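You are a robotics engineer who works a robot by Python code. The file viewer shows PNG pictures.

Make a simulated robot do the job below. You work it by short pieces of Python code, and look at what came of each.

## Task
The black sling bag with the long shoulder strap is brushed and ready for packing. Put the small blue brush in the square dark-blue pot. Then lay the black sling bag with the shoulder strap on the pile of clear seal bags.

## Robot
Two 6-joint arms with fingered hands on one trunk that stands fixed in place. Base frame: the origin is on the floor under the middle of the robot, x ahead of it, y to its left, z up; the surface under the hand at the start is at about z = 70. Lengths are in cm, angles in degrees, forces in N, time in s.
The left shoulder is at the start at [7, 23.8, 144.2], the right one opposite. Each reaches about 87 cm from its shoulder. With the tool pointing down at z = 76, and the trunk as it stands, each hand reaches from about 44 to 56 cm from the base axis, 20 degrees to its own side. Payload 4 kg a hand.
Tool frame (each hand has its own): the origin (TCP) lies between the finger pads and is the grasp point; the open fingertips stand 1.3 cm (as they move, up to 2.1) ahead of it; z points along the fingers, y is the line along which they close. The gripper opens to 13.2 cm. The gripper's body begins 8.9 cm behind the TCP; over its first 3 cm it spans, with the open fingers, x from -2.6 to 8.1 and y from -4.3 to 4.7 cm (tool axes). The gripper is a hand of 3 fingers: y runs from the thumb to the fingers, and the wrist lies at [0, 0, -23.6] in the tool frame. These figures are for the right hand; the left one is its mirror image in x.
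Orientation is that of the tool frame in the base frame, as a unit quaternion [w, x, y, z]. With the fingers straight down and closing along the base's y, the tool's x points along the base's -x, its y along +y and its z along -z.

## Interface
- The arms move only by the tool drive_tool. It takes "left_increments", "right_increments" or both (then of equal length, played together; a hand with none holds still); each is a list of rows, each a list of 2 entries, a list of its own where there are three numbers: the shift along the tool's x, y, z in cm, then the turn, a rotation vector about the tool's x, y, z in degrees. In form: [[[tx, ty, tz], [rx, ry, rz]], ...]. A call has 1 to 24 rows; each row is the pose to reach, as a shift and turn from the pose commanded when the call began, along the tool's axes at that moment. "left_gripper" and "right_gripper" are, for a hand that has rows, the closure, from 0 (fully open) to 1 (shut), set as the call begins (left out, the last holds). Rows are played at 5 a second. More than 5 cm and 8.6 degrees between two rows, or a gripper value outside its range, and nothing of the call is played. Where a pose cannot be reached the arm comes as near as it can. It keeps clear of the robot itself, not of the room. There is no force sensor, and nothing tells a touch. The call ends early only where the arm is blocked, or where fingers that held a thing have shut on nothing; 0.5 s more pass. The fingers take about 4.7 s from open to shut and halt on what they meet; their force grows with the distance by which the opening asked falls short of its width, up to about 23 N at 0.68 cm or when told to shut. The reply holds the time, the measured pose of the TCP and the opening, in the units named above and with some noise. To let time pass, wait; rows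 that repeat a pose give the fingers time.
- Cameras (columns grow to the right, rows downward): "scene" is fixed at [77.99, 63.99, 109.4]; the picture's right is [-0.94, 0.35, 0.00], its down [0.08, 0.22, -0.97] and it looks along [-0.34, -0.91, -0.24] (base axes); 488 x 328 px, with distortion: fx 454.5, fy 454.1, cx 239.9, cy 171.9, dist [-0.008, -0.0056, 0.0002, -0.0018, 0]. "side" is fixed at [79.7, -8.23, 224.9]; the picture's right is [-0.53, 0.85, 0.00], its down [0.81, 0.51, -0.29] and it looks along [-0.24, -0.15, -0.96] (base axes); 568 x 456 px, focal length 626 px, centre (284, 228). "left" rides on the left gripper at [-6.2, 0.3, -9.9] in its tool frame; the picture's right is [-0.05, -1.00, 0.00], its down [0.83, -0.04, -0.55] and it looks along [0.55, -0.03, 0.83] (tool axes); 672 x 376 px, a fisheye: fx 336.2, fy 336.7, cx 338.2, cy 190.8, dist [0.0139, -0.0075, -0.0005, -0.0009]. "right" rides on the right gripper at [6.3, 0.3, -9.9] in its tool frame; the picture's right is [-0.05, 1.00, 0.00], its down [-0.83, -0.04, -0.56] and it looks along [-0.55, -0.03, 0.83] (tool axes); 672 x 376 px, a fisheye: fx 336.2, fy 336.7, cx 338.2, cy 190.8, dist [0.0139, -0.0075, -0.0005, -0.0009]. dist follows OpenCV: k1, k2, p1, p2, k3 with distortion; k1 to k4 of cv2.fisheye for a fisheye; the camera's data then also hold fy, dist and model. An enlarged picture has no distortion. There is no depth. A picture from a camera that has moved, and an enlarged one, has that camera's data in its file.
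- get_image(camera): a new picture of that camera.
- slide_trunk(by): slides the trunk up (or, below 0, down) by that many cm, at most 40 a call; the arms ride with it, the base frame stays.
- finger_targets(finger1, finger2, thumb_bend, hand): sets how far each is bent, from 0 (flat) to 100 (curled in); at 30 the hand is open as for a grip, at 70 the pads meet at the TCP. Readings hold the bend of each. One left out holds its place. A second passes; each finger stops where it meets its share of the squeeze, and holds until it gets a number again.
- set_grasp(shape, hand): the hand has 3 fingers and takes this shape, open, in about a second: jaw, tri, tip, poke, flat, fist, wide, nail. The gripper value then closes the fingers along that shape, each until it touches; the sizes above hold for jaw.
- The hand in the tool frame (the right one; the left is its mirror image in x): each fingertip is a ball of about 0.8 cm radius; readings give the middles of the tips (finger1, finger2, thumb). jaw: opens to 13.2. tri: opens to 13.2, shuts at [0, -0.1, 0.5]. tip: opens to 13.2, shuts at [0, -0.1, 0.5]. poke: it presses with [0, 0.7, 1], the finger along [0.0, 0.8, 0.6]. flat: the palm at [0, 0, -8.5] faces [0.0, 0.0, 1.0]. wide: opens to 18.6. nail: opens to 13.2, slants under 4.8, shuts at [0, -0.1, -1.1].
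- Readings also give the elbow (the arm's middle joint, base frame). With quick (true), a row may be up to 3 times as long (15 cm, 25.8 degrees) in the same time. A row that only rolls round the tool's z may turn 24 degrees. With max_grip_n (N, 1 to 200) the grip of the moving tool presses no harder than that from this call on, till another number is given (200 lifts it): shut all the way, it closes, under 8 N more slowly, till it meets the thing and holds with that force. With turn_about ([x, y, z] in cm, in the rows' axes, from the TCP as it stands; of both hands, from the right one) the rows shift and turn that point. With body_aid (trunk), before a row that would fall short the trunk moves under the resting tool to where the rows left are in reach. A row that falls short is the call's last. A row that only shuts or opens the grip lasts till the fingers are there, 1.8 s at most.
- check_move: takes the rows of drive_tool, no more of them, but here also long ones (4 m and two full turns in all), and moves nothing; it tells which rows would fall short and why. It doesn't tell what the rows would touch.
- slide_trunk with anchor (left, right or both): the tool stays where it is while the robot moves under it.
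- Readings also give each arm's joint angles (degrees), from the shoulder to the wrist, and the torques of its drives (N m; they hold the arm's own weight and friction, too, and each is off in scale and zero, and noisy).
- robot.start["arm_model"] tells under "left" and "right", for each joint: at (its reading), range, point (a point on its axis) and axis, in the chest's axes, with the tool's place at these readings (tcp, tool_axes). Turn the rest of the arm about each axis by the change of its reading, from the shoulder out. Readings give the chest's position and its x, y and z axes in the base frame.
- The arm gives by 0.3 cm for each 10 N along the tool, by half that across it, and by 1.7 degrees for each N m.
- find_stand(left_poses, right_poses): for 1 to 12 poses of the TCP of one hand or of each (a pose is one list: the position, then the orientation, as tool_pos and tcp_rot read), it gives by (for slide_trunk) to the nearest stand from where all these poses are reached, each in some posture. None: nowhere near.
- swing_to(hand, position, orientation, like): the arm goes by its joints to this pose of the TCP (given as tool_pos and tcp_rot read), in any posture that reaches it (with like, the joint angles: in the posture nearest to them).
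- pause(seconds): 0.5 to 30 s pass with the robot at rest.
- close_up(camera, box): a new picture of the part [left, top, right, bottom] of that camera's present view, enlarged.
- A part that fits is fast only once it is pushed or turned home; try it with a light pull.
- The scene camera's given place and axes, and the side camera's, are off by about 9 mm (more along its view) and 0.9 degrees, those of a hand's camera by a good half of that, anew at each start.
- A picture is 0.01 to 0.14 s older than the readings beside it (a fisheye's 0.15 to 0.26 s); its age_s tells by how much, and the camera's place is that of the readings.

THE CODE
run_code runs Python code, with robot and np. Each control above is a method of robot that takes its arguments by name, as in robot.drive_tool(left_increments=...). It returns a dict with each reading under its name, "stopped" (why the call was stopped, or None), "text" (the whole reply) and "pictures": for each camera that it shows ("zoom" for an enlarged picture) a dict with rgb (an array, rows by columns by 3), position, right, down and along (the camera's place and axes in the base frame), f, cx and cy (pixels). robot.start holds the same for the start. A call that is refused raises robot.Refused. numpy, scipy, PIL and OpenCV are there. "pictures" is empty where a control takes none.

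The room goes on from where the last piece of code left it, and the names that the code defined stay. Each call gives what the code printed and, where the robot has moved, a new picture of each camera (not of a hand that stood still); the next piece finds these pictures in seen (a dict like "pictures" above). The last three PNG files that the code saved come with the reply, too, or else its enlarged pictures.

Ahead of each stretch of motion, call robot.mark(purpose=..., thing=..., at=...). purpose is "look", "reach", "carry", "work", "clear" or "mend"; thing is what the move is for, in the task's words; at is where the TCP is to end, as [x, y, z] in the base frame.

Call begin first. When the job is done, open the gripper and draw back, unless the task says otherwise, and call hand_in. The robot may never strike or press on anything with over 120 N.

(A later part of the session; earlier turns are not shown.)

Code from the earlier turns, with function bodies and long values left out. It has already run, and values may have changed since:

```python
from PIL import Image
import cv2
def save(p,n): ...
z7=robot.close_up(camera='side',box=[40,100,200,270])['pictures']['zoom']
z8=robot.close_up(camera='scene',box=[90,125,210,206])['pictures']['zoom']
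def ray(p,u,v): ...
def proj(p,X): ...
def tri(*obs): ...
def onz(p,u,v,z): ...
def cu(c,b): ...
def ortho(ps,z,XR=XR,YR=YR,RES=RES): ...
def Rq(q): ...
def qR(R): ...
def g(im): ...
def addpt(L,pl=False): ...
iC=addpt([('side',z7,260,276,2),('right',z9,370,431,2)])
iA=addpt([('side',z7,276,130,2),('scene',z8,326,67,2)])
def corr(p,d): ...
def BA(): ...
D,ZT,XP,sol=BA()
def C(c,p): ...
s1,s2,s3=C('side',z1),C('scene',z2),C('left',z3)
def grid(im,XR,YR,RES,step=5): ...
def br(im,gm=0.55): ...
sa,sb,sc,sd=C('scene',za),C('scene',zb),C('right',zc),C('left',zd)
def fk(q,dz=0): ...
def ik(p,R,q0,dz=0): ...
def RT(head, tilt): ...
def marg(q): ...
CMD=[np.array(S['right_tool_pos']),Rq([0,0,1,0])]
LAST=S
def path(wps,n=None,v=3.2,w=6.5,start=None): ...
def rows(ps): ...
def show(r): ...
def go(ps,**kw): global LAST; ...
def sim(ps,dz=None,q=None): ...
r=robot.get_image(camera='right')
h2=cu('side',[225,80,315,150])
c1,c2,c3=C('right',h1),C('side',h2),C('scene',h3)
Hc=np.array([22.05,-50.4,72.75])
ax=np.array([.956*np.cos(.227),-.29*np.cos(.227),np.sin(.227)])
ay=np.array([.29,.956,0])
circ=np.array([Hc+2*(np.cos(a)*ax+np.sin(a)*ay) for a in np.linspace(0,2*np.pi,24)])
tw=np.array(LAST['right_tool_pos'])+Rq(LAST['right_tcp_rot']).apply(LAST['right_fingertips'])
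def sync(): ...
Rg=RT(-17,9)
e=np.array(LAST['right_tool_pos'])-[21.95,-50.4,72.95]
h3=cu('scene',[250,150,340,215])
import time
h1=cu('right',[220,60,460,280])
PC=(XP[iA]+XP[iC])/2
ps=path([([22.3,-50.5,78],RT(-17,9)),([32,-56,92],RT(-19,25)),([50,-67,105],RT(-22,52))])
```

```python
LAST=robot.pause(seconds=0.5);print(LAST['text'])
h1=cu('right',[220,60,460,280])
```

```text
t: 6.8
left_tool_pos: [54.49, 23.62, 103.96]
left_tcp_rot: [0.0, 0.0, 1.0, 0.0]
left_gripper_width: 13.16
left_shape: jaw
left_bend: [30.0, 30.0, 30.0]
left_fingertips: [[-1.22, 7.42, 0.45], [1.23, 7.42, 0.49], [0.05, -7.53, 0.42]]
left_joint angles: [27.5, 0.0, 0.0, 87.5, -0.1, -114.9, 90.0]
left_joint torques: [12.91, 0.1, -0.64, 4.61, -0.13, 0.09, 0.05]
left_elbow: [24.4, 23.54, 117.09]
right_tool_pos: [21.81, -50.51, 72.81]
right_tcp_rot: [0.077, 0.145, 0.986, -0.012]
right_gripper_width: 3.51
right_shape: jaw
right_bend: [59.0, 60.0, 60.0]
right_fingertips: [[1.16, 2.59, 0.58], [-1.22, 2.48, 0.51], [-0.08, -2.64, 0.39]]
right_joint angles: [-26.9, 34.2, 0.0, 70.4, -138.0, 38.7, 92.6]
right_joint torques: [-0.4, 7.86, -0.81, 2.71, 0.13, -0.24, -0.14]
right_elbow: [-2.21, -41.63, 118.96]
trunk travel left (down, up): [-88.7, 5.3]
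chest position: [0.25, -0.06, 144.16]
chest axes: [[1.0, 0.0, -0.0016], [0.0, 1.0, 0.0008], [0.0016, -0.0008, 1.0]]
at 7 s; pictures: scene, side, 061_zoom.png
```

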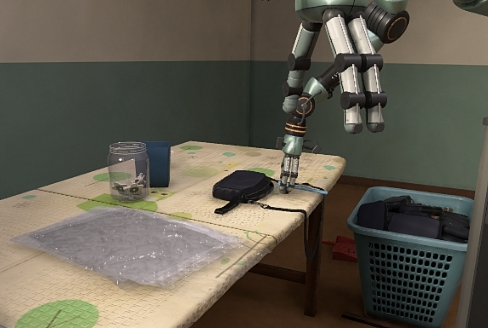

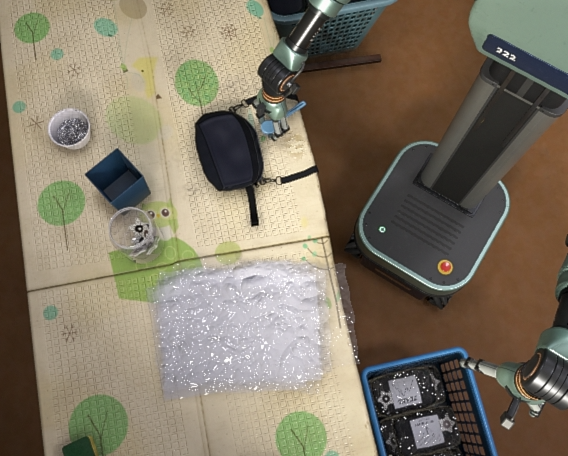

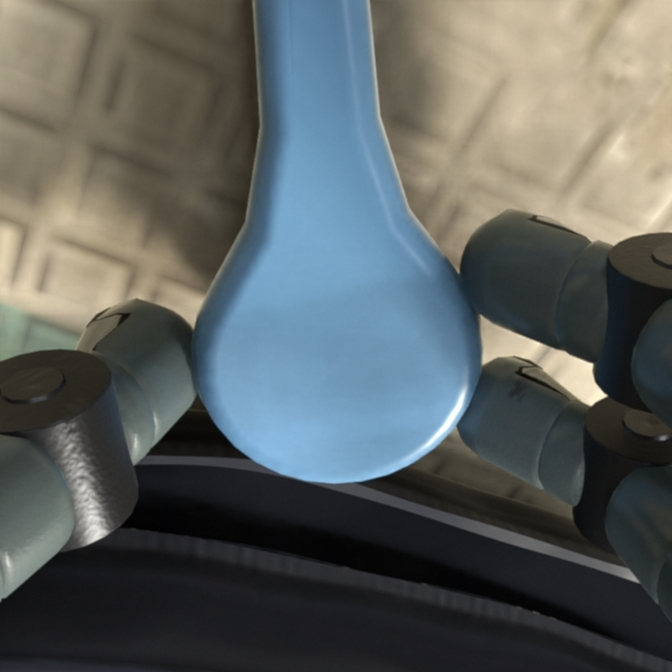

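```python
sync()
Rp=RT(-14,67);hd=np.array([np.cos(np.radians(-14)),np.sin(np.radians(-14)),0])
over=PC+1.0*hd;over[2]=102
ps=path([([22.3,-50.5,77],RT(-16,9)),([38,-56,89],RT(-12,28)),(over,Rp)],v=3.0,w=5)
q=sim(ps);print(len(ps),robot.check_move(right_increments=rows(ps))['text'])
```

```text
[ 21.85 -50.5   73.83] [ -29.22   35.91    0.     74.24 -138.05   39.6    95.31] 0.0
[ 22.   -50.5   75.34] [ -31.56   38.14    0.     78.38 -138.01   40.72   98.23] 0.0
[ 22.32 -50.5   77.07] [ -33.95   40.92    0.     82.71 -137.68   41.84  101.41] 0.0
[ 23.08 -50.63  78.85] [ -35.86   44.01    0.     86.49 -137.03   42.41  104.32] 0.0
[ 24.7  -51.05  80.76] [ -36.98   47.44    0.     89.48 -136.15   41.97  106.89] 0.0
[ 26.89 -51.72  82.49] [ -37.04   50.44    0.     91.15 -135.32   40.71  108.59] 0.0
[ 29.45 -52.57  84.09] [ -36.2    52.85    0.     91.72 -134.58   38.96  109.45] 0.0
[ 32.17 -53.55  85.6 ] [ -34.68   54.61    0.     91.46 -133.91   36.97  109.54] 0.0
[ 34.84 -54.59  87.05] [ -32.81   55.88    0.     90.66 -133.26   34.89  109.14] 0.0
[ 37.26 -55.64  88.5 ] [ -31.04   56.98    0.     89.73 -132.66   32.78  108.77] 0.0
[ 39.34 -56.7   89.95] [ -29.66   58.18    0.     88.89 -132.11   30.6   108.8 ] 0.0
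[ 41.37 -57.87  91.39] [ -28.02   59.04    0.     87.56 -131.25   28.24  108.08] 0.0
[ 43.37 -59.18  92.8 ] [ -25.98   59.46    0.     85.65 -129.82   25.75  106.24] 0.0
[ 45.36 -60.62  94.17] [ -23.45   59.37    0.     83.12 -127.48   23.19  102.88] 0.0
[ 47.32 -62.18  95.51] [ -20.36   58.78    0.     79.91 -123.64   20.62   97.42] 0.0
[ 49.25 -63.85  96.81] [ -16.63   57.71    0.     75.94 -117.41   18.16   88.95] 0.0
[ 51.16 -65.62  98.08] [ -12.18   56.21    0.     71.06 -107.44   16.05   76.16] 0.0
[ 53.03 -67.5   99.3 ] [ -6.89  54.36   0.    65.04 -92.53  14.84  57.84] 0.0
[ 54.6  -69.16 100.3 ] [ -1.57  52.57   0.    58.78 -76.7   15.14  38.59] 0.0
[ 55.84 -70.54 101.07] [  3.44  51.01   0.    52.67 -63.95  16.68  22.64] 0.0
[ 56.75 -71.59 101.63] [  7.84  49.76   0.    47.17 -55.52  18.77  11.39] 0.0
[ 57.36 -72.3  102.  ] [ 11.2   48.9    0.    42.85 -50.71  20.67   4.42] 0.0
22 every row is in reach
right fingertips at the last pose, as now bent (base frame): [[58.0, -69.7, 100.6], [58.9, -70.1, 102.8], [57.1, -74.9, 101.7]]
at 7 s; pictures: scene, side
```

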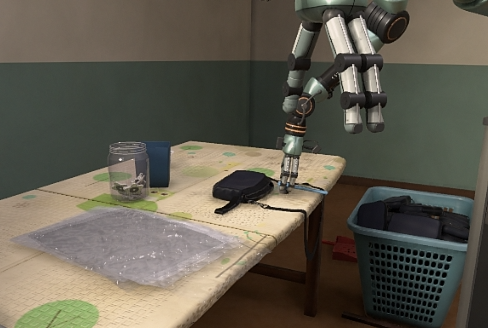

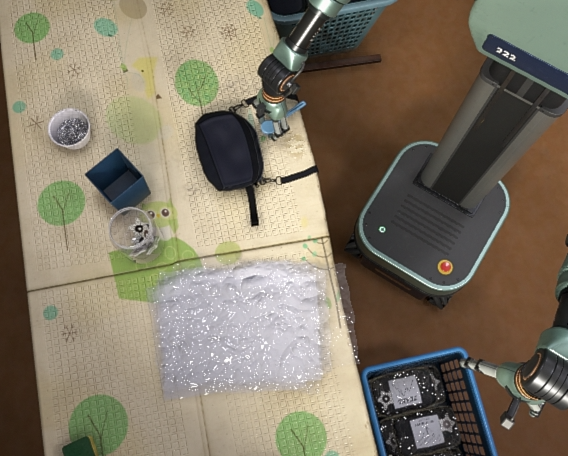

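```python
robot.mark(purpose='carry',thing='small blue brush',at=[57.4,-72.3,84.6])
go(ps)
h2=cu('side',[60,110,190,220]);h3=cu('scene',[100,70,250,200]);h1=cu('right',[200,0,480,260])
```

```text
t 12.4
stopped None
right_tool_pos [57.48, -72.22, 101.87]
right_tcp_rot [0.546, 0.103, 0.828, -0.069]
right_gripper_width 3.43
right_bend [59.0, 60.0, 60.0]
right_fingertips [[1.19, 2.55, 0.53], [-1.22, 2.48, 0.51], [0.04, -2.52, 0.39]]
right_joint angles [11.1, 48.8, 0.0, 42.9, -50.5, 20.5, 4.1]
right_joint torques [6.95, 14.79, -0.84, 3.8, 0.52, -0.16, -0.07]
chest position [0.38, -0.1, 144.07]
cmd [ 57.36 -72.3  102.  ]
at 12 s; pictures: scene, right, side, 066_zoom.png, 067_zoom.png, 068_zoom.png
```

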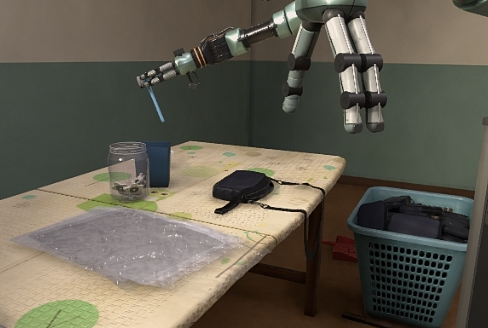

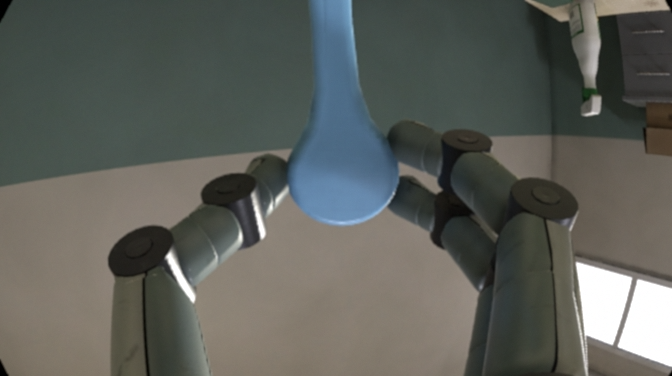

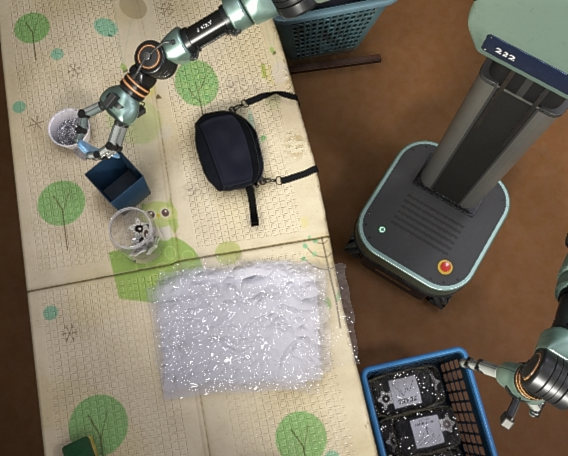

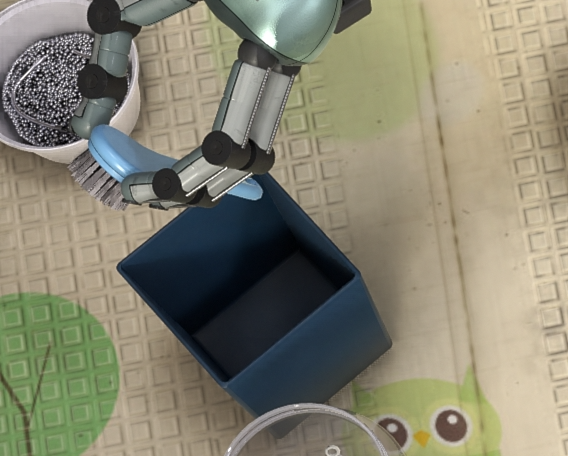

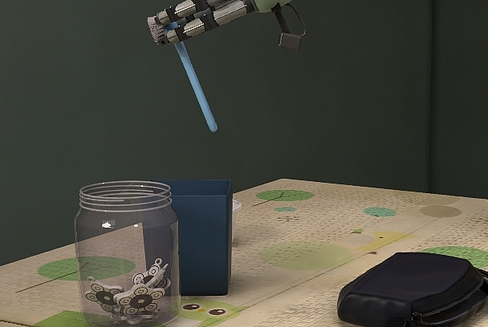

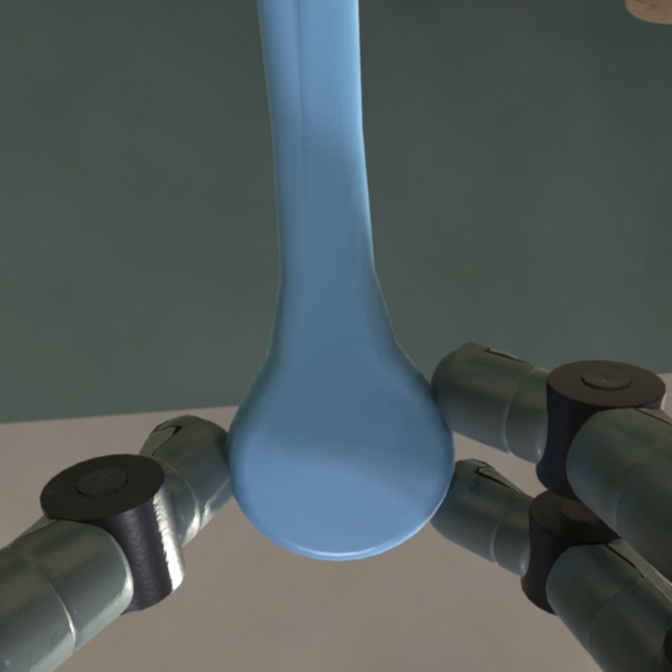

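```python
c2,c3=C('side',h2),C('scene',h3)
lat=np.array([-hd[1],hd[0],0])
def inpot(X): return np.array([(X-PC)@hd,(X-PC)@lat,X[2]])
T,e=tri((c2,259,195),(c3,215,131));print(T,e,inpot(T))
Bq,e=tri((c2,92,192),(c3,153,32));print(inpot(Bq),e)
for uv in[(118,266),(262,170),(359,273),(224,384)]: print(inpot(onz(c2,*uv,82.6)))
for uv in[(300,249)]: print(inpot(onz(c2,*uv,70.6)),inpot(onz(c2,*uv,71.6)))
print(inpot(onz(c2,393,344,70.2)))
print(inpot(np.array(LAST['right_tool_pos'])))
print('jar',tri((C('side',z7),314,344),(C('scene',z8),154,80)))
```

```text
[ 53.28 -70.67  89.65] [0.03 0.03] [-3.35  0.6  89.65]
[  3.57   0.36 101.26] [0.1 0.1]
[ 4.97 -5.11 82.6 ]
[-4.98 -4.02 82.6 ]
[-4.98  4.91 82.6 ]
[ 5.04  4.8  82.6 ]
[-4.31 -4.22 70.6 ] [-4.23 -3.76 71.6 ]
[-4.52  4.56 70.2 ]
[  1.1    0.11 101.87]
jar (array([ 65.27, -59.65,  85.34]), array([0.07, 0.07]))
at 12 s; pictures: none, as the robot has not moved
```

```python
LAST=robot.slide_trunk(by=-17.2);show(LAST)
h2=cu('side',[70,130,170,220]);h3=cu('scene',[120,112,200,166])
```

```text
t 15.1
stopped None
right_tool_pos [57.35, -72.16, 84.88]
right_tcp_rot [0.547, 0.101, 0.828, -0.068]
right_gripper_width 3.33
right_bend [60.0, 60.0, 60.0]
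right_fingertips [[1.19, 2.55, 0.53], [-1.21, 2.4, 0.64], [0.09, -2.6, 0.4]]
right_joint angles [10.8, 48.9, 0.0, 43.4, -50.8, 20.2, 4.7]
right_joint torques [7.66, 14.16, -0.75, 3.96, 0.53, -0.09, -0.12]
chest position [0.26, -0.2, 126.92]
at 15 s; pictures: scene, right, left, side, 071_zoom.png, 072_zoom.png
```

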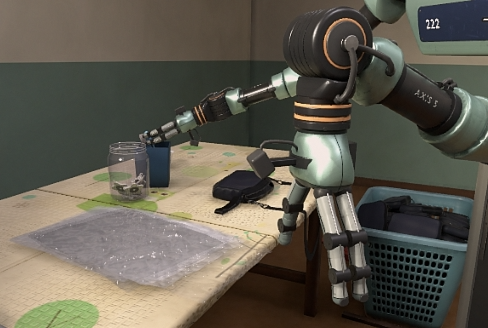

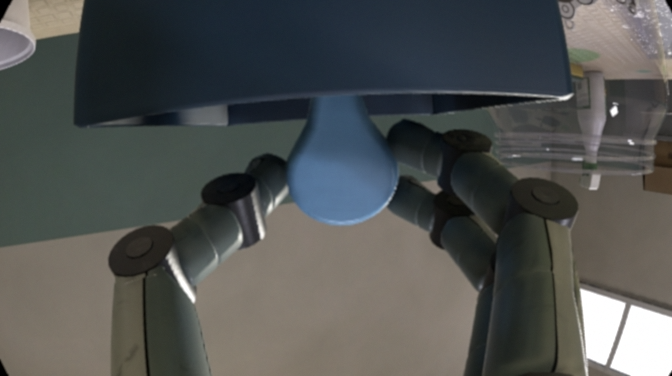

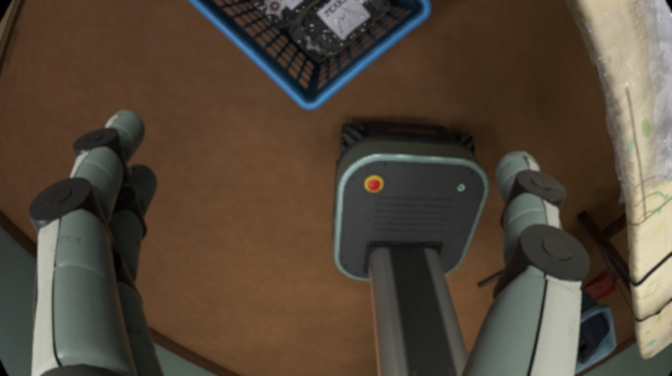

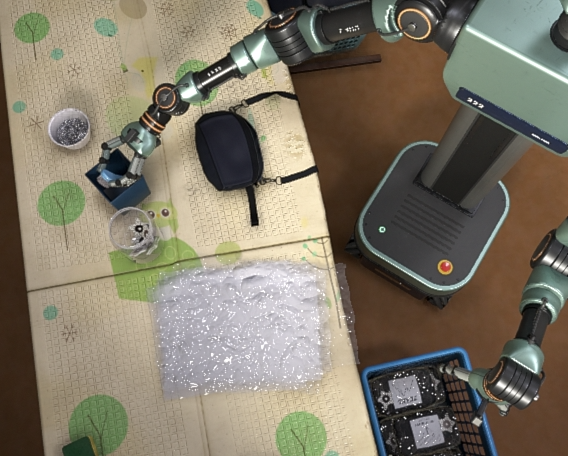

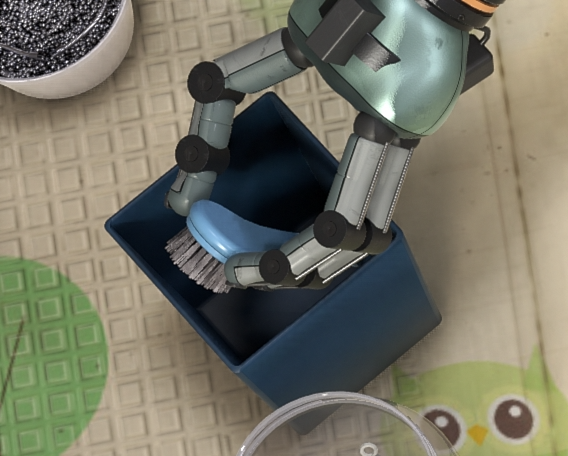

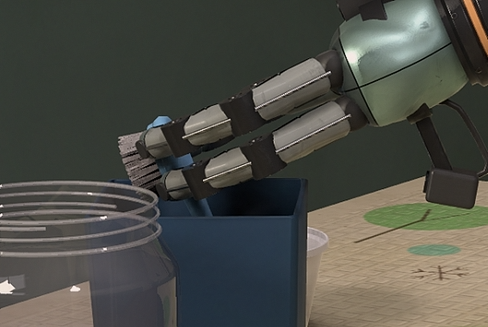

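```python
sync()
robot.mark(purpose='clear',thing='small blue brush',at=[57.4,-72.2,84.9])
go([(CMD[0].copy(),CMD[1])],right_gripper=0.56)
h2=cu('side',[70,130,170,220]);h3=cu('scene',[120,112,200,166]);h4=cu('side',[180,85,310,230])
```

```text
t 16.4
stopped None
right_tool_pos [57.42, -72.21, 84.93]
right_tcp_rot [0.547, 0.101, 0.828, -0.067]
right_gripper_width 5.81
right_bend [53.0, 53.0, 52.0]
right_fingertips [[1.18, 3.63, 0.5], [-1.28, 3.53, 0.46], [-0.01, -3.86, 0.39]]
right_joint angles [10.9, 48.9, 0.0, 43.3, -50.8, 20.3, 4.6]
right_joint torques [7.4, 13.84, -0.84, 3.97, 0.42, -0.13, -0.06]
chest position [0.29, -0.21, 126.92]
cmd [ 57.35 -72.16  84.88]
at 16 s; pictures: scene, right, side, 075_zoom.png, 076_zoom.png, 077_zoom.png
```

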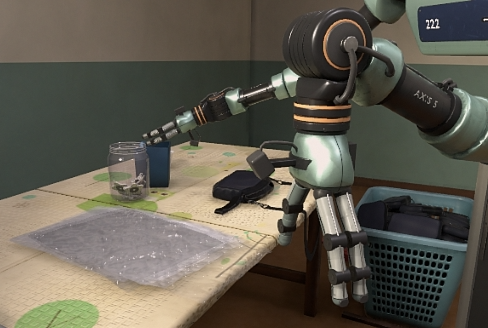

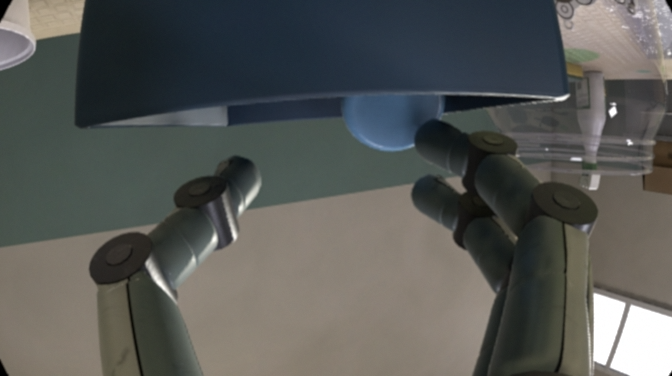

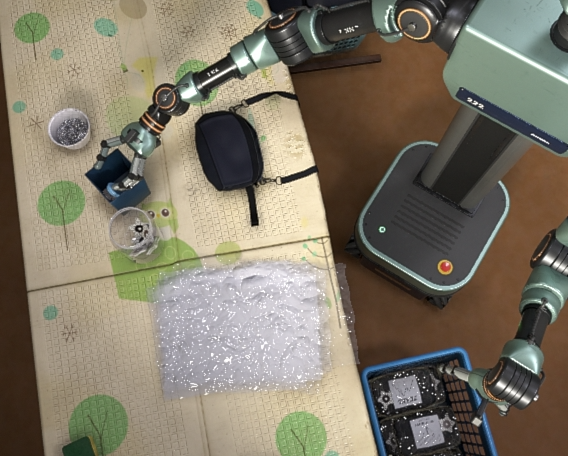

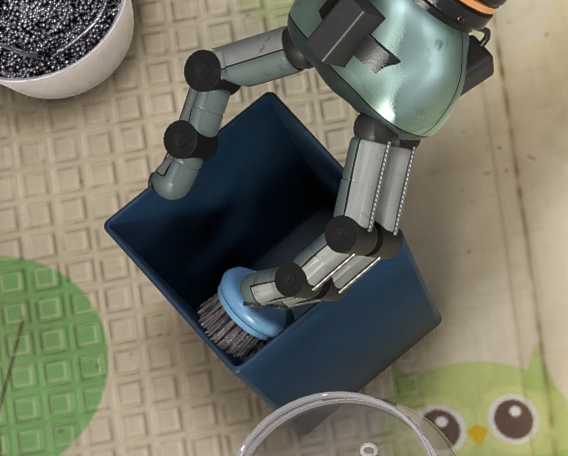

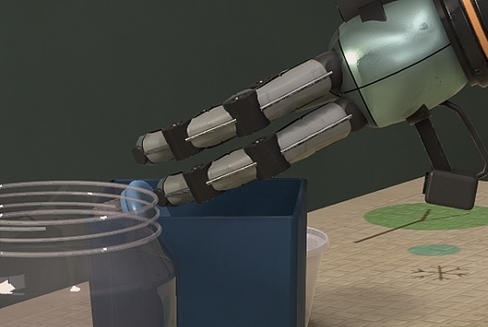

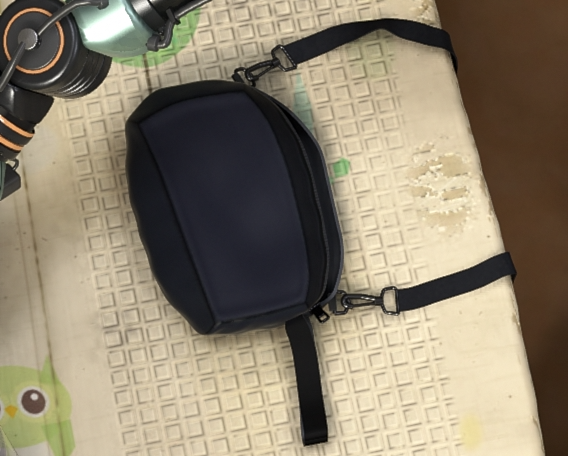

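```python
c4=C('side',h4)
xr,yr=(12,52),(-72,-34)
im=ortho([c4],72,xr,yr,0.05)
m=(im.max(2)<75).astype(np.uint8);m=cv2.morphologyEx(m,cv2.MORPH_CLOSE,np.ones((7,7)));m=cv2.morphologyEx(m,cv2.MORPH_OPEN,cv2.getStructuringElement(cv2.MORPH_ELLIPSE,(51,51)))
cs=max(cv2.findContours(m,0,1)[0],key=cv2.contourArea)[:,0]
W=np.stack([xr[0]+cs[:,0]*.05,yr[1]-cs[:,1]*.05],1)
M=cv2.moments(W.astype(np.float32));BC=np.array([M['m10'],M['m01']])/M['m00'];print('centre',BC)
for a in (48,50,52,54,56):
    u=np.array([np.cos(np.radians(a)),np.sin(np.radians(a))]);n=np.array([-u[1],u[0]])
    s=(W-BC)@u;t=(W-BC)@n
    print(a,round(s.min(),1),round(s.max(),1),[(k,round(t[abs(s-k)<.2].min(),2),round(t[abs(s-k)<.2].max(),2)) for k in(-3,-1.2,0,1.2,3)])
g1=grid(br(im),xr,yr,0.05,5);cv2.drawContours(g1,[cs],0,(0,255,0),1);Image.fromarray(g1).save('a.png')
u=np.array([np.cos(np.radians(52)),np.sin(np.radians(52))]);n=np.array([-u[1],u[0]])
T_,Z_=np.meshgrid(np.arange(-10,10,.025),np.arange(78,70.2,-.025))
Pts=np.stack([BC[0]+T_*n[0],BC[1]+T_*n[1],Z_],-1).reshape(-1,3);acc=np.zeros(len(Pts))
for p in (c4,sc,sa,s3,c1):
    mk=cv2.morphologyEx((p['rgb'].max(2)<85).astype(np.uint8),cv2.MORPH_CLOSE,np.ones((9,9)))
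    uv=proj(p,Pts).astype(int);H,Wd=mk.shape
    ok=(uv[:,0]>=0)&(uv[:,0]<Wd)&(uv[:,1]>=0)&(uv[:,1]<H)
    v=np.ones(len(Pts));v[ok]=mk[uv[ok,1],uv[ok,0]];acc+=v
im=np.repeat(((acc/5)**4*255).astype(np.uint8).reshape(T_.shape)[...,None],3,2)
Image.fromarray(grid(im,(-10,10),(70.2,78),.025,1)).save('b.png')
```

```text
centre [ 32.75 -55.76]
48 -11.9 12.3 [(-3, np.float64(-8.12), np.float64(8.35)), (-1.2, np.float64(-8.1), np.float64(8.37)), (0, np.float64(-8.07), np.float64(8.27)), (1.2, np.float64(-8.05), np.float64(8.21)), (3, np.float64(-7.86), np.float64(8.11))]
50 -12.0 12.4 [(-3, np.float64(-8.05), np.float64(8.43)), (-1.2, np.float64(-8.04), np.float64(8.44)), (0, np.float64(-8.09), np.float64(8.29)), (1.2, np.float64(-8.06), np.float64(8.23)), (3, np.float64(-7.97), np.float64(8.04))]
52 -12.1 12.5 [(-3, np.float64(-7.98), np.float64(8.49)), (-1.2, np.float64(-8.0), np.float64(8.5)), (0, np.float64(-8.13), np.float64(8.33)), (1.2, np.float64(-8.07), np.float64(8.22)), (3, np.float64(-8.08), np.float64(7.97))]
54 -12.2 12.5 [(-3, np.float64(-7.91), np.float64(8.53)), (-1.2, np.float64(-7.98), np.float64(8.57)), (0, np.float64(-8.13), np.float64(8.41)), (1.2, np.float64(-8.12), np.float64(8.2)), (3, np.float64(-8.21), np.float64(7.9))]
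56 -12.3 12.6 [(-3, np.float64(-7.81), np.float64(8.56)), (-1.2, np.float64(-8.0), np.float64(8.66)), (0, np.float64(-8.13), np.float64(8.47)), (1.2, np.float64(-8.14), np.float64(8.2)), (3, np.float64(-8.32), np.float64(7.85))]
at 16 s; pictures: a.png, b.png
```

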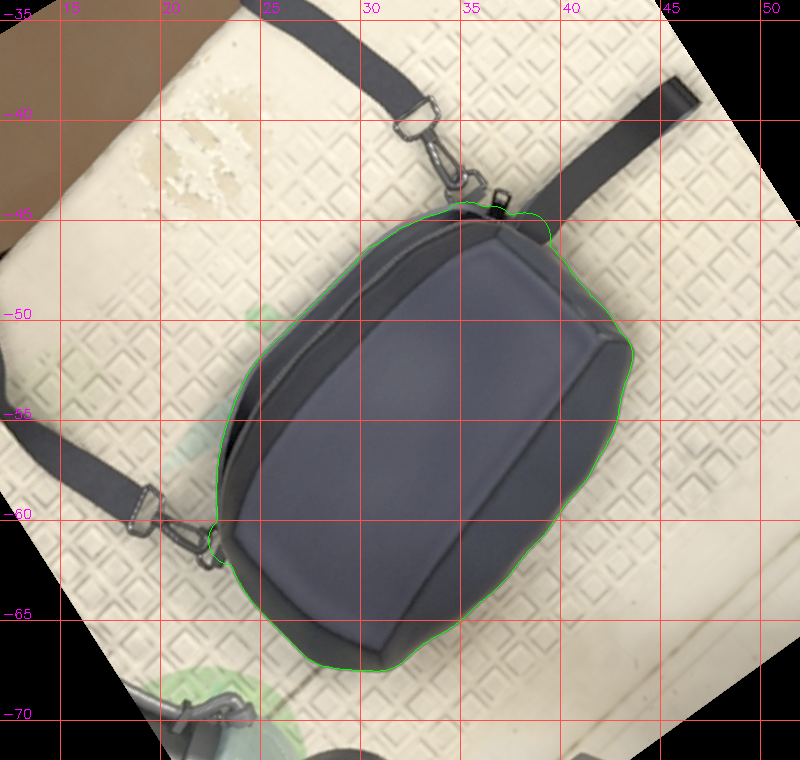

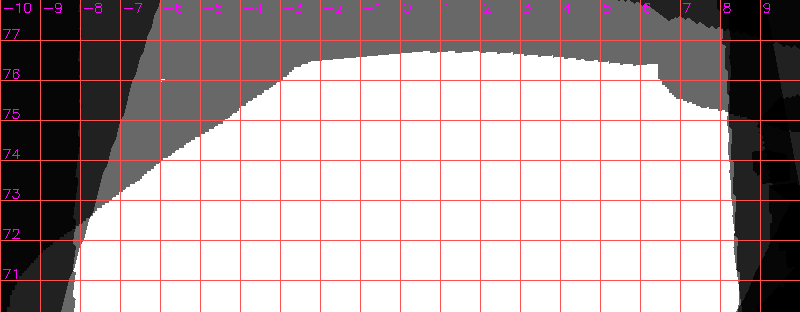

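```python
print(proj(C('left',robot.get_image(camera='left')['pictures']['left']),[[32.7,-55.7,73],[26,-50,73]]))
e1=cu('scene',[205,160,285,214])
Image.fromarray(br(e1['rgb'],.5)).resize((1464,981),Image.BICUBIC).save('a.png')
import glob;print(sorted(glob.glob('*')))
```

```text
[[711.48 254.24]
 [684.84 280.61]]
['a.png', 'b.png', 'c.png', 'f.png', 'f2.png', 'now.json', 'o.png', 'pics', 'printed.txt', 'z1.png', 'z2.png', 'z3.png', 'z4.png', 'z5.png', 'z6.png', 'z7.png', 'z8.png', 'z9.png']
at 16 s; pictures: a.png
```

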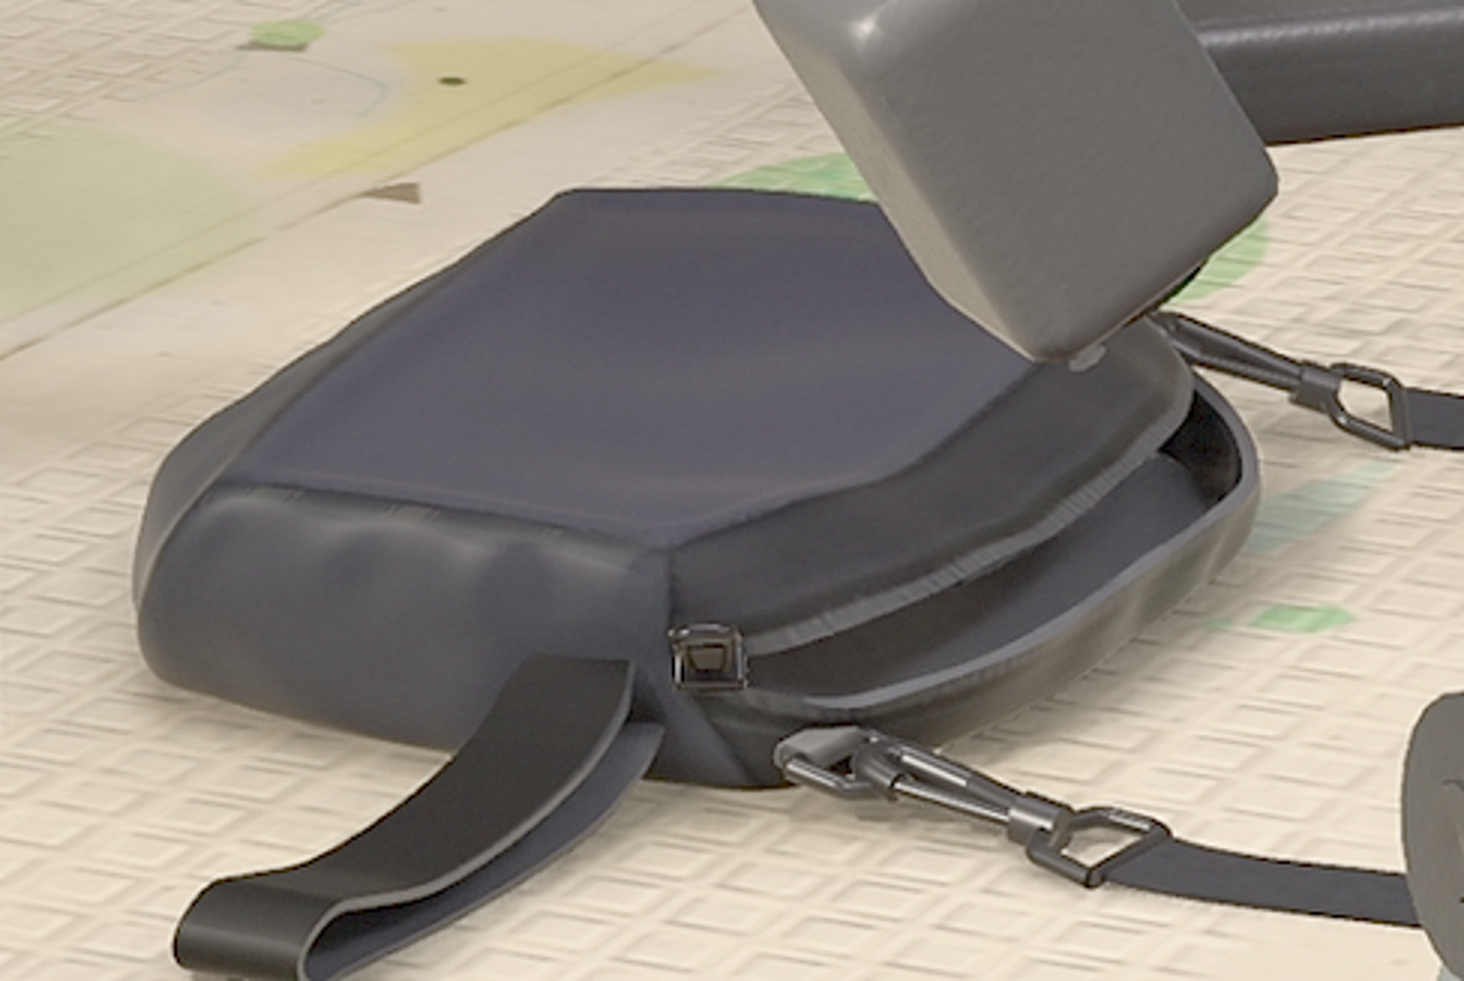

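```python
sync()
BG=np.r_[BC+0.1*n,0]
for tl in (8,4):
    Rb=RT(50,tl)
    pre=BG+[0,0,78.5]
    ps=path([(CMD[0]+[-2,1,5.5],RT(-13,64)),([45,-62,89],RT(12,32)),(pre,Rb)],v=3.2,w=6.5)
    q=sim(ps);print(len(ps),robot.check_move(right_increments=rows(ps))['text'])
    print(ik(BG+[0,0,70.8],Rb,q,-17.2))
```

```text
[ 57.11 -72.09  86.19] [  7.2   51.29   0.    48.97 -54.86  18.17  12.78] 0.0
[ 56.6  -71.86  88.18] [  1.96  55.22   0.    56.13 -60.83  15.61  24.67] 0.0
[ 55.84 -71.45  90.13] [ -4.1   60.33   0.    62.98 -66.64  13.38  37.48] 0.0
[ 54.72 -70.74  90.42] [ -9.54  64.29   0.    67.28 -68.72  12.31  44.64] 0.0
[ 53.35 -69.61  90.33] [-15.92  69.47   0.    71.36 -68.24  12.44  49.57] 0.0
[ 51.83 -68.17  90.18] [-23.97  76.68   0.    75.05 -60.03  12.64  48.07] 0.0
[ 50.22 -66.57  89.97] [-39.    90.     0.    77.41 -16.86  10.96  17.48] 0.2
[ 48.56 -64.95  89.71] [-36.64  90.     0.    76.72 -38.11  19.39  34.82] 1.02
[ 46.88 -63.43  89.4 ] [-34.42  90.     0.    76.61 -47.92  27.81  40.63] 1.52
[ 45.23 -62.16  89.05] [-33.    90.     0.    76.88 -53.05  34.49  41.94] 1.86
[ 43.63 -61.11  88.55] [-32.56  90.     0.    77.41 -56.08  39.2   41.22] 2.13
[ 42.   -60.12  87.69] [-32.91  90.     0.    78.54 -59.08  42.42  40.16] 2.22
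[ 40.37 -59.17  86.53] [-34.    90.     0.    80.18 -62.2   44.31  38.94] 2.18
[ 38.71 -58.29  85.1 ] [-35.72  90.     0.    82.22 -65.58  45.    37.68] 2.0
[ 37.05 -57.46  83.45] [-38.02  90.     0.    84.57 -69.35  44.63  36.5 ] 1.71
[ 35.46 -56.76  81.74] [-40.63  90.01   0.    86.95 -73.34  43.43  35.54] 1.34
[ 34.2  -56.25  80.3 ] [-42.96  90.01   0.    88.88 -76.84  42.    34.94] 0.97
[ 33.27 -55.91  79.21] [-44.82  90.01   0.    90.29 -79.64  40.71  34.59] 0.67
[ 32.68 -55.7   78.5 ] [-46.05  90.01   0.    91.17 -81.52  39.79  34.42] 0.45
19 right hand would fall short: row 8, 9, 10, 11, 12, 13, 14, 15, 16, 17, 18, 19 (row 8: the arm can't take that pose from this posture; short by 2.1 cm and 6.0 degrees; the last pose is in reach with the trunk moved by 5.0 cm; with body_aid the robot looks for a place from which the rows are in reach)
right fingertips at the last pose, as now bent (base frame): [[29.2, -54.3, 77.7], [30.7, -52.4, 78.0], [35.7, -58.2, 78.0]]
(array([ -20.93,   57.43,    0.  ,   79.59, -110.66,   59.94,   26.46]), np.float64(2.8127941519054288e-11))
[ 57.1  -72.09  86.21] [  7.12  51.35   0.    49.08 -54.95  18.13  12.95] 0.0
[ 56.58 -71.85  88.25] [  1.78  55.37   0.    56.37 -61.04  15.54  25.09] 0.0
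[ 55.79 -71.42  90.19] [ -4.36  60.54   0.    63.23 -66.8   13.3   37.92] 0.0
[ 54.64 -70.69  90.41] [ -9.89  64.54   0.    67.51 -68.67  12.28  44.88] 0.0
[ 53.22 -69.49  90.32] [-16.55  69.96   0.    71.66 -67.18  12.41  49.  ] 0.0
[ 51.65 -67.99  90.16] [-25.21  77.67   0.    75.37 -56.54  12.39  45.51] 0.0
[ 49.98 -66.34  89.94] [-38.97  90.     0.    77.21 -18.01  11.98  18.16] 0.34
[ 48.27 -64.69  89.66] [-36.54  90.     0.    76.54 -38.2   20.63  34.31] 1.14
[ 46.57 -63.17  89.34] [-34.28  90.     0.    76.52 -48.13  29.02  40.15] 1.61
[ 44.92 -61.95  88.98] [-32.84  90.     0.    76.95 -53.72  35.53  41.9 ] 1.93
[ 43.32 -60.93  88.42] [-32.3   90.     0.    77.8  -57.74  40.18  42.1 ] 2.12
[ 41.72 -59.94  87.54] [-32.54  90.     0.    79.29 -61.66  43.4   41.96] 2.15
[ 40.1  -59.02  86.37] [-33.49  90.     0.    81.29 -65.69  45.35  41.67] 2.05
[ 38.49 -58.15  84.95] [-35.08  90.     0.    83.69 -70.    46.18  41.41] 1.81
[ 36.87 -57.35  83.34] [-37.24  90.     0.    86.37 -74.72  46.06  41.28] 1.46
[ 35.34 -56.68  81.66] [-39.73  90.01   0.    89.03 -79.62  45.2   41.37] 1.03
[ 34.13 -56.2   80.26] [-41.98  90.01   0.    91.15 -83.86  44.1   41.61] 0.61
[ 33.24 -55.89  79.19] [-43.78  90.01   0.    92.68 -87.2   43.11  41.88] 0.26
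[ 32.68 -55.7   78.5 ] [-44.98  90.01   0.    93.63 -89.42  42.4   42.1 ] 0.02
19 right hand would fall short: row 7, 8, 9, 10, 11, 12, 13, 14, 15, 16, 17, 18, 19 (row 7: the arm can't take that pose from this posture; short by 0.3 cm and 1.0 degrees; another posture of the arm reaches the last pose; with body_aid the robot looks for a place from which the rows are in reach)
right fingertips at the last pose, as now bent (base frame): [[29.2, -54.3, 77.8], [30.7, -52.5, 78.0], [35.7, -58.2, 78.0]]
(array([ -19.03,   55.75,    0.  ,   80.95, -117.47,   63.99,   30.23]), np.float64(1.3077696300758556e-13))
at 16 s; pictures: scene, side
```

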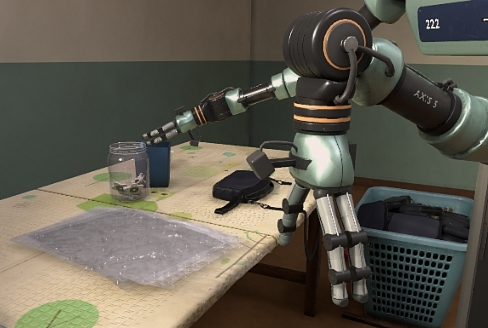

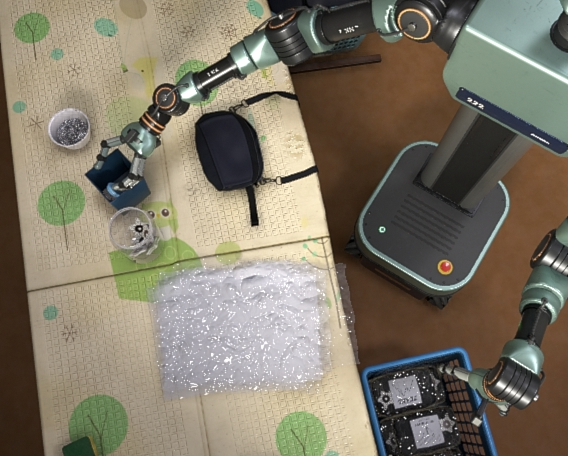

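```python
Rb=RT(50,6);pre=BG+[0,0,79.5]
st=[CMD[0]+[0,0,8],CMD[1]]
ps=path([([46,-60,89],RT(12,36)),(pre,Rb)],v=3.2,w=6.5,start=st)
q=sim(ps,dz=-9.2)
st=[BG+[0,0,70.8],Rb];q,e=ik(*st,q,-9.2);print(q,e)
ps=path([(BG+[1,1,80],Rb),([48,-43,104],RT(48,6)),([62,-30,108],RT(45,6))],start=st)
q=sim(ps,dz=-9.2,q=q)
for dz in(-20,-25,-28,-30,-35):
  for P in([68,-28,72],[70,-31,72]): print(dz,P,ik(np.array(P),RT(40,6),[40,10,0,40,-150,80,40],dz))
```

```text
[ 56.79 -71.33  92.81] [  7.47  50.41   0.    47.87 -56.7   19.85  12.89] 0.0
[ 55.78 -69.94  92.58] [  2.71  52.63   0.    53.7  -64.19  19.96  23.38] 0.0
[ 54.38 -68.09  92.22] [ -2.76  55.57   0.    60.   -71.46  21.15  33.93] 0.0
[ 52.65 -65.92  91.69] [ -8.35  59.     0.    65.96 -76.51  23.38  41.96] 0.0
[ 50.92 -63.96  91.08] [-12.86  62.07   0.    70.4  -78.83  25.95  46.14] 0.0
[ 49.19 -62.26  90.4 ] [-16.44  64.67   0.    73.65 -79.8   28.72  47.85] 0.0
[ 47.47 -60.89  89.66] [-19.14  66.7    0.    75.88 -80.23  31.68  47.87] 0.0
[ 45.76 -59.88  88.89] [-21.02  68.1    0.    77.18 -80.57  34.88  46.66] 0.0
[ 44.05 -59.04  88.02] [-22.22  68.79   0.    78.08 -81.83  38.28  45.11] 0.0
[ 42.35 -58.25  87.03] [-22.82  68.74   0.    78.9  -84.39  41.88  43.62] 0.0
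[ 40.65 -57.52  85.94] [-22.92  68.     0.    79.65 -88.03  45.63  42.04] 0.0
[ 38.96 -56.89  84.74] [-22.67  66.66   0.    80.34 -92.48  49.43  40.22] 0.0
[ 37.27 -56.37  83.45] [-22.24  64.84   0.    80.93 -97.49  53.14  38.02] 0.0
[ 35.59 -55.98  82.08] [ -21.77   62.64    0.     81.38 -102.9    56.6    35.37] 0.0
[ 34.25 -55.79  80.92] [ -21.45   60.69    0.     81.6  -107.41   59.08   32.88] 0.0
[ 33.28 -55.71  80.05] [ -21.26   59.2     0.     81.66 -110.76   60.67   30.87] 0.0
[ 32.68 -55.7   79.5 ] [ -21.17   58.25    0.     81.65 -112.86   61.54   29.54] 0.0
[  -7.86   42.56    0.     61.41 -124.09   60.26   15.33] 1.3140774200657058e-12
[ 32.71 -55.65  71.84] [  -9.49   44.01    0.     64.4  -123.24   60.99   17.27] 0.0
[ 32.8  -55.54  73.37] [ -11.7    46.25    0.     68.52 -121.89   61.91   20.06] 0.0
[ 33.   -55.35  75.39] [ -14.32   49.34    0.     73.43 -119.97   62.81   23.58] 0.0
[ 33.32 -55.04  77.82] [ -17.18   53.36    0.     78.76 -117.4    63.46   27.72] 0.0
[ 33.78 -54.6   80.56] [ -20.16   58.39    0.     84.15 -114.1    63.55   32.28] 0.0
[ 34.47 -53.99  83.37] [ -22.72   63.91    0.     89.01 -110.49   63.15   36.88] 0.0
[ 35.43 -53.2   86.25] [ -24.68   69.83    0.     93.34 -106.66   62.45   41.45] 0.0
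[ 36.62 -52.24  89.15] [ -25.68   75.68    0.     97.01 -102.85   61.87   45.71] 0.0
[ 38.   -51.14  92.  ] [ -24.54   79.8     0.     99.92 -100.19   62.97   49.27] 0.0
[ 39.55 -49.92  94.72] [ -18.89   78.76    0.    102.01 -101.08   69.08   51.73] 0.0
[ 41.21 -48.59  97.26] [  -9.96   73.15    0.    103.26 -105.01   79.27   53.16] 0.0
[ 42.96 -47.19  99.53] [  -0.71   66.05    0.    103.68 -109.95   89.97   53.88] 0.0
[ 44.74 -45.74 101.49] [   7.69   58.75    0.    103.35 -115.35   99.58   53.99] 0.0
[ 46.54 -44.24 103.05] [  14.84   51.74    0.    102.35 -121.07  107.44   53.53] 0.0
[ 48.31 -42.73 104.16] [  20.65   45.27    0.    100.83 -127.    113.33   52.55] 0.0
[ 50.16 -41.09 105.09] [  23.98   41.12    0.     99.96 -130.53  115.     52.35] 0.64
[ 52.17 -39.27 105.96] [  26.62   37.37    0.     99.   -133.51  115.     52.28] 1.57
[ 54.3  -37.29 106.72] [  29.72   32.71    0.     97.   -137.77  115.     51.56] 2.41
[ 56.51 -35.22 107.34] [  33.47   27.13    0.     93.55 -143.66  115.     50.05] 3.0
[ 58.42 -33.41 107.71] [  37.42   21.73    0.     89.   -150.17  115.     48.18] 3.19
[ 59.99 -31.92 107.91] [  41.3    17.13    0.     83.93 -156.27  115.     46.52] 3.04
[ 61.19 -30.77 107.98] [  44.58   13.79    0.     79.3  -160.89  115.     45.47] 2.71
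[ 62. -30. 108.] [  46.84   11.76    0.     76.   -163.72  115.     45.  ] 2.37
-20 [68, -28, 72] (array([  58.86,    7.35,    0.  ,    8.83, -164.  ,   61.31,   36.95]), np.float64(2.528198097720289))
-20 [70, -31, 72] (array([  58.26,    9.21,    0.  ,   10.53, -164.  ,   59.75,   35.69]), np.float64(3.3234878432356685))
-25 [68, -28, 72] (array([  53.71,    8.07,    0.  ,   28.03, -164.  ,   77.04,   40.59]), np.float64(2.3541243288783225))
-25 [70, -31, 72] (array([  60.87,    9.89,    0.  ,   14.25, -164.  ,   68.73,   36.63]), np.float64(2.498506326016525))
-28 [68, -28, 72] (array([  51.54,    8.39,    0.  ,   37.59, -164.  ,   84.35,   42.59]), np.float64(2.3130786513555734))
-28 [70, -31, 72] (array([  59.93,   10.26,    0.  ,   21.51, -164.  ,   76.05,   38.16]), np.float64(2.303203160322593))
-30 [68, -28, 72] (array([  51.1 ,    8.56,    0.  ,   42.04, -164.  ,   88.3 ,   43.62]), np.float64(2.27935877354096))
-30 [70, -31, 72] (array([  58.81,   10.48,    0.  ,   27.27, -164.  ,   80.95,   39.39]), np.float64(2.2362778821552243))
-35 [68, -28, 72] (array([  51.81,    8.89,    0.  ,   49.81, -164.  ,   96.65,   45.65]), np.float64(2.190090023829963))
-35 [70, -31, 72] (array([  58.12,   10.92,    0.  ,   37.61, -164.  ,   90.71,   41.8 ]), np.float64(2.1353495708625285))
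at 16 s; pictures: none, as the robot has not moved
```

```python
for tl in(10,14,18,22):
  print('grasp',tl,ik(BG+[0,0,71],RT(50,tl),[-8,42,0,61,-124,60,15],-9.2),ik(BG+[0,0,80],RT(50,tl),[-8,42,0,61,-124,60,15],-9.2))
  for h_ in(35,42,50):
    for P in([69.5,-29,72],[70.5,-31.5,72]):
        q,e=ik(np.array(P),RT(h_,tl),[40,10,0,40,-150,80,40],-26);print(tl,h_,P,q,round(e,2))
```

```text
grasp 10 (array([  -8.78,   43.82,    0.  ,   59.98, -117.05,   58.34,   10.87]), np.float64(1.9590141721339728e-12)) (array([ -24.01,   61.05,    0.  ,   81.07, -104.86,   57.13,   25.97]), np.float64(3.659397918506351e-14))
10 35 [69.5, -29, 72] [  55.71    8.56    0.     25.75 -164.     73.98   44.65] 1.42
10 35 [70.5, -31.5, 72] [  61.6    10.15    0.     14.28 -164.     67.81   41.37] 1.37
10 42 [69.5, -29, 72] [  58.22    8.52    0.     21.03 -164.     72.68   37.03] 1.2
10 42 [70.5, -31.5, 72] [  62.38   10.14    0.     12.91 -164.     67.73   34.3 ] 1.32
10 50 [69.5, -29, 72] [  61.24    8.48    0.     15.28 -164.     70.87   28.25] 1.04
10 50 [70.5, -31.5, 72] [  62.92   10.14    0.     12.07 -164.     68.01   26.34] 1.42
grasp 14 (array([  -8.95,   44.49,    0.  ,   57.36, -110.07,   56.92,    5.27]), np.float64(1.331755167762349e-13)) (array([-25.57,  62.09,   0.  ,  79.18, -97.52,  53.89,  20.59]), np.float64(2.5693857452510705e-14))
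14 35 [69.5, -29, 72] [  51.4     8.46    0.     33.59 -164.     74.94   46.01] 0.37
14 35 [70.5, -31.5, 72] [  61.64    9.98    0.     13.87 -164.     66.16   41.36] 0.14
14 42 [69.5, -29, 72] [  54.21    8.39    0.     28.5  -164.     74.09   38.37] 0.02
14 42 [70.5, -31.5, 72] [  63.27   10.2     0.     10.76 -163.2    65.48   33.53] 0.39
14 50 [69.5, -29, 72] [  59.29    8.65    0.     18.73 -162.95   71.32   28.34] 0.0
14 50 [70.5, -31.5, 72] [  63.31   10.55    0.     10.76 -162.02   66.42   25.03] 0.82
grasp 18 (array([  -8.6 ,   44.85,    0.  ,   54.07, -103.12,   56.28,   -1.01]), np.float64(3.935197413283835e-14)) (array([-26.58,  62.54,   0.  ,  76.91, -90.06,  51.72,  14.31]), np.float64(2.6162103607255983e-14))
18 35 [69.5, -29, 72] [  47.21    9.2     0.     40.43 -161.4    74.79   46.15] 0.0
18 35 [70.5, -31.5, 72] [  53.27   11.1     0.     28.88 -159.96   70.24   42.06] 0.0
18 42 [69.5, -29, 72] [  49.72    9.66    0.     35.77 -159.57   74.55   37.73] 0.0
18 42 [70.5, -31.5, 72] [  58.5    11.44    0.     18.87 -158.43   67.65   32.32] 0.0
18 50 [69.5, -29, 72] [  53.8    10.03    0.     28.12 -158.02   73.48   27.71] 0.0
18 50 [70.5, -31.5, 72] [  62.69   11.77    0.     10.76 -157.13   65.42   22.06] 0.45
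grasp 22 (array([ -7.62,  44.89,   0.  ,  49.97, -96.43,  56.57,  -7.81]), np.float64(1.8671512426255668e-11)) (array([-26.97,  62.41,   0.  ,  74.24, -82.76,  50.77,   7.47]), np.float64(1.9923636774311922e-14))
22 35 [69.5, -29, 72] [  43.6    10.4     0.     45.58 -157.26   73.57   45.49] 0.0
22 35 [70.5, -31.5, 72] [  48.6    12.33    0.     36.15 -155.53   70.25   41.56] 0.0
22 42 [69.5, -29, 72] [  46.25   10.95    0.     40.74 -154.98   73.79   36.84] 0.0
22 42 [70.5, -31.5, 72] [  52.59   12.76    0.     28.69 -153.52   69.49   32.06] 0.0
22 50 [69.5, -29, 72] [  50.38   11.38    0.     33.13 -153.05   73.51   26.57] 0.0
22 50 [70.5, -31.5, 72] [  61.95   12.98    0.     10.76 -151.98   64.5    18.85] 0.14
at 16 s; pictures: none, as the robot has not moved
```

```python
robot.mark(purpose='clear',thing='small blue brush',at=[57.4,-72.2,92.9])
LAST=robot.slide_trunk(by=8);show(LAST);sync()
Rb=RT(50,13);pre=BG+[-0.6,-0.7,79]
ps=path([([46,-60,89],RT(12,39)),(pre,Rb)],v=3.2,w=6.5)
c=robot.check_move(right_increments=rows(ps));print(c['text'])
if 'short' not in c['text']:
    robot.mark(purpose='reach',thing='black sling bag',at=[32.7,-55.7,71.2])
    go(ps,right_gripper=0.0)
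    LAST=robot.set_grasp(shape='wide',hand='right');show(LAST)
h2=cu('side',[70,85,310,240]);h3=cu('scene',[190,130,310,215])
```

```text
t 17.9
stopped None
right_tool_pos [57.42, -72.16, 92.81]
right_tcp_rot [0.547, 0.101, 0.828, -0.067]
right_gripper_width 5.8
right_bend [53.0, 53.0, 52.0]
right_fingertips [[1.14, 3.67, 0.57], [-1.17, 3.62, 0.5], [-0.01, -3.86, 0.39]]
right_joint angles [11.1, 48.7, 0.0, 42.9, -50.5, 20.5, 4.0]
right_joint torques [6.23, 14.71, -0.93, 4.09, 0.34, -0.22, -0.08]
chest position [0.35, -0.19, 134.9]
every row is in reach
right fingertips at the last pose, as now bent (base frame): [[28.6, -54.9, 78.2], [30.1, -53.1, 78.8], [35.2, -58.9, 78.6]]
t 22.1
stopped None
right_tool_pos [32.0, -56.55, 79.08]
right_tcp_rot [0.103, -0.422, 0.899, 0.05]
right_gripper_width 13.2
right_bend [30.0, 30.0, 28.0]
right_fingertips [[1.12, 7.37, 0.49], [-1.2, 7.39, 0.6], [0.01, -7.53, 0.42]]
right_joint angles [-24.0, 60.0, 0.0, 76.2, -99.2, 54.8, 18.1]
right_joint torques [2.72, 12.42, -0.98, 1.95, 0.23, -0.05, -0.12]
chest position [0.32, -0.11, 134.92]
cmd [ 32.08 -56.4   79.  ]
t 23.0
stopped None
right_tool_pos [32.03, -56.53, 79.09]
right_tcp_rot [0.103, -0.422, 0.899, 0.05]
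right_gripper_width 18.53
right_bend [1.0, 2.0, 0.0]
right_fingertips [[1.16, 10.14, -1.17], [-1.19, 10.12, -1.13], [0.01, -10.06, -1.42]]
right_joint angles [-24.0, 60.0, 0.0, 76.3, -99.2, 54.8, 18.2]
right_joint torques [2.09, 13.04, -0.82, 2.16, 0.31, -0.12, -0.07]
chest position [0.32, -0.11, 134.92]
at 23 s; pictures: scene, right, left, side, 088_zoom.png, 089_zoom.png
```

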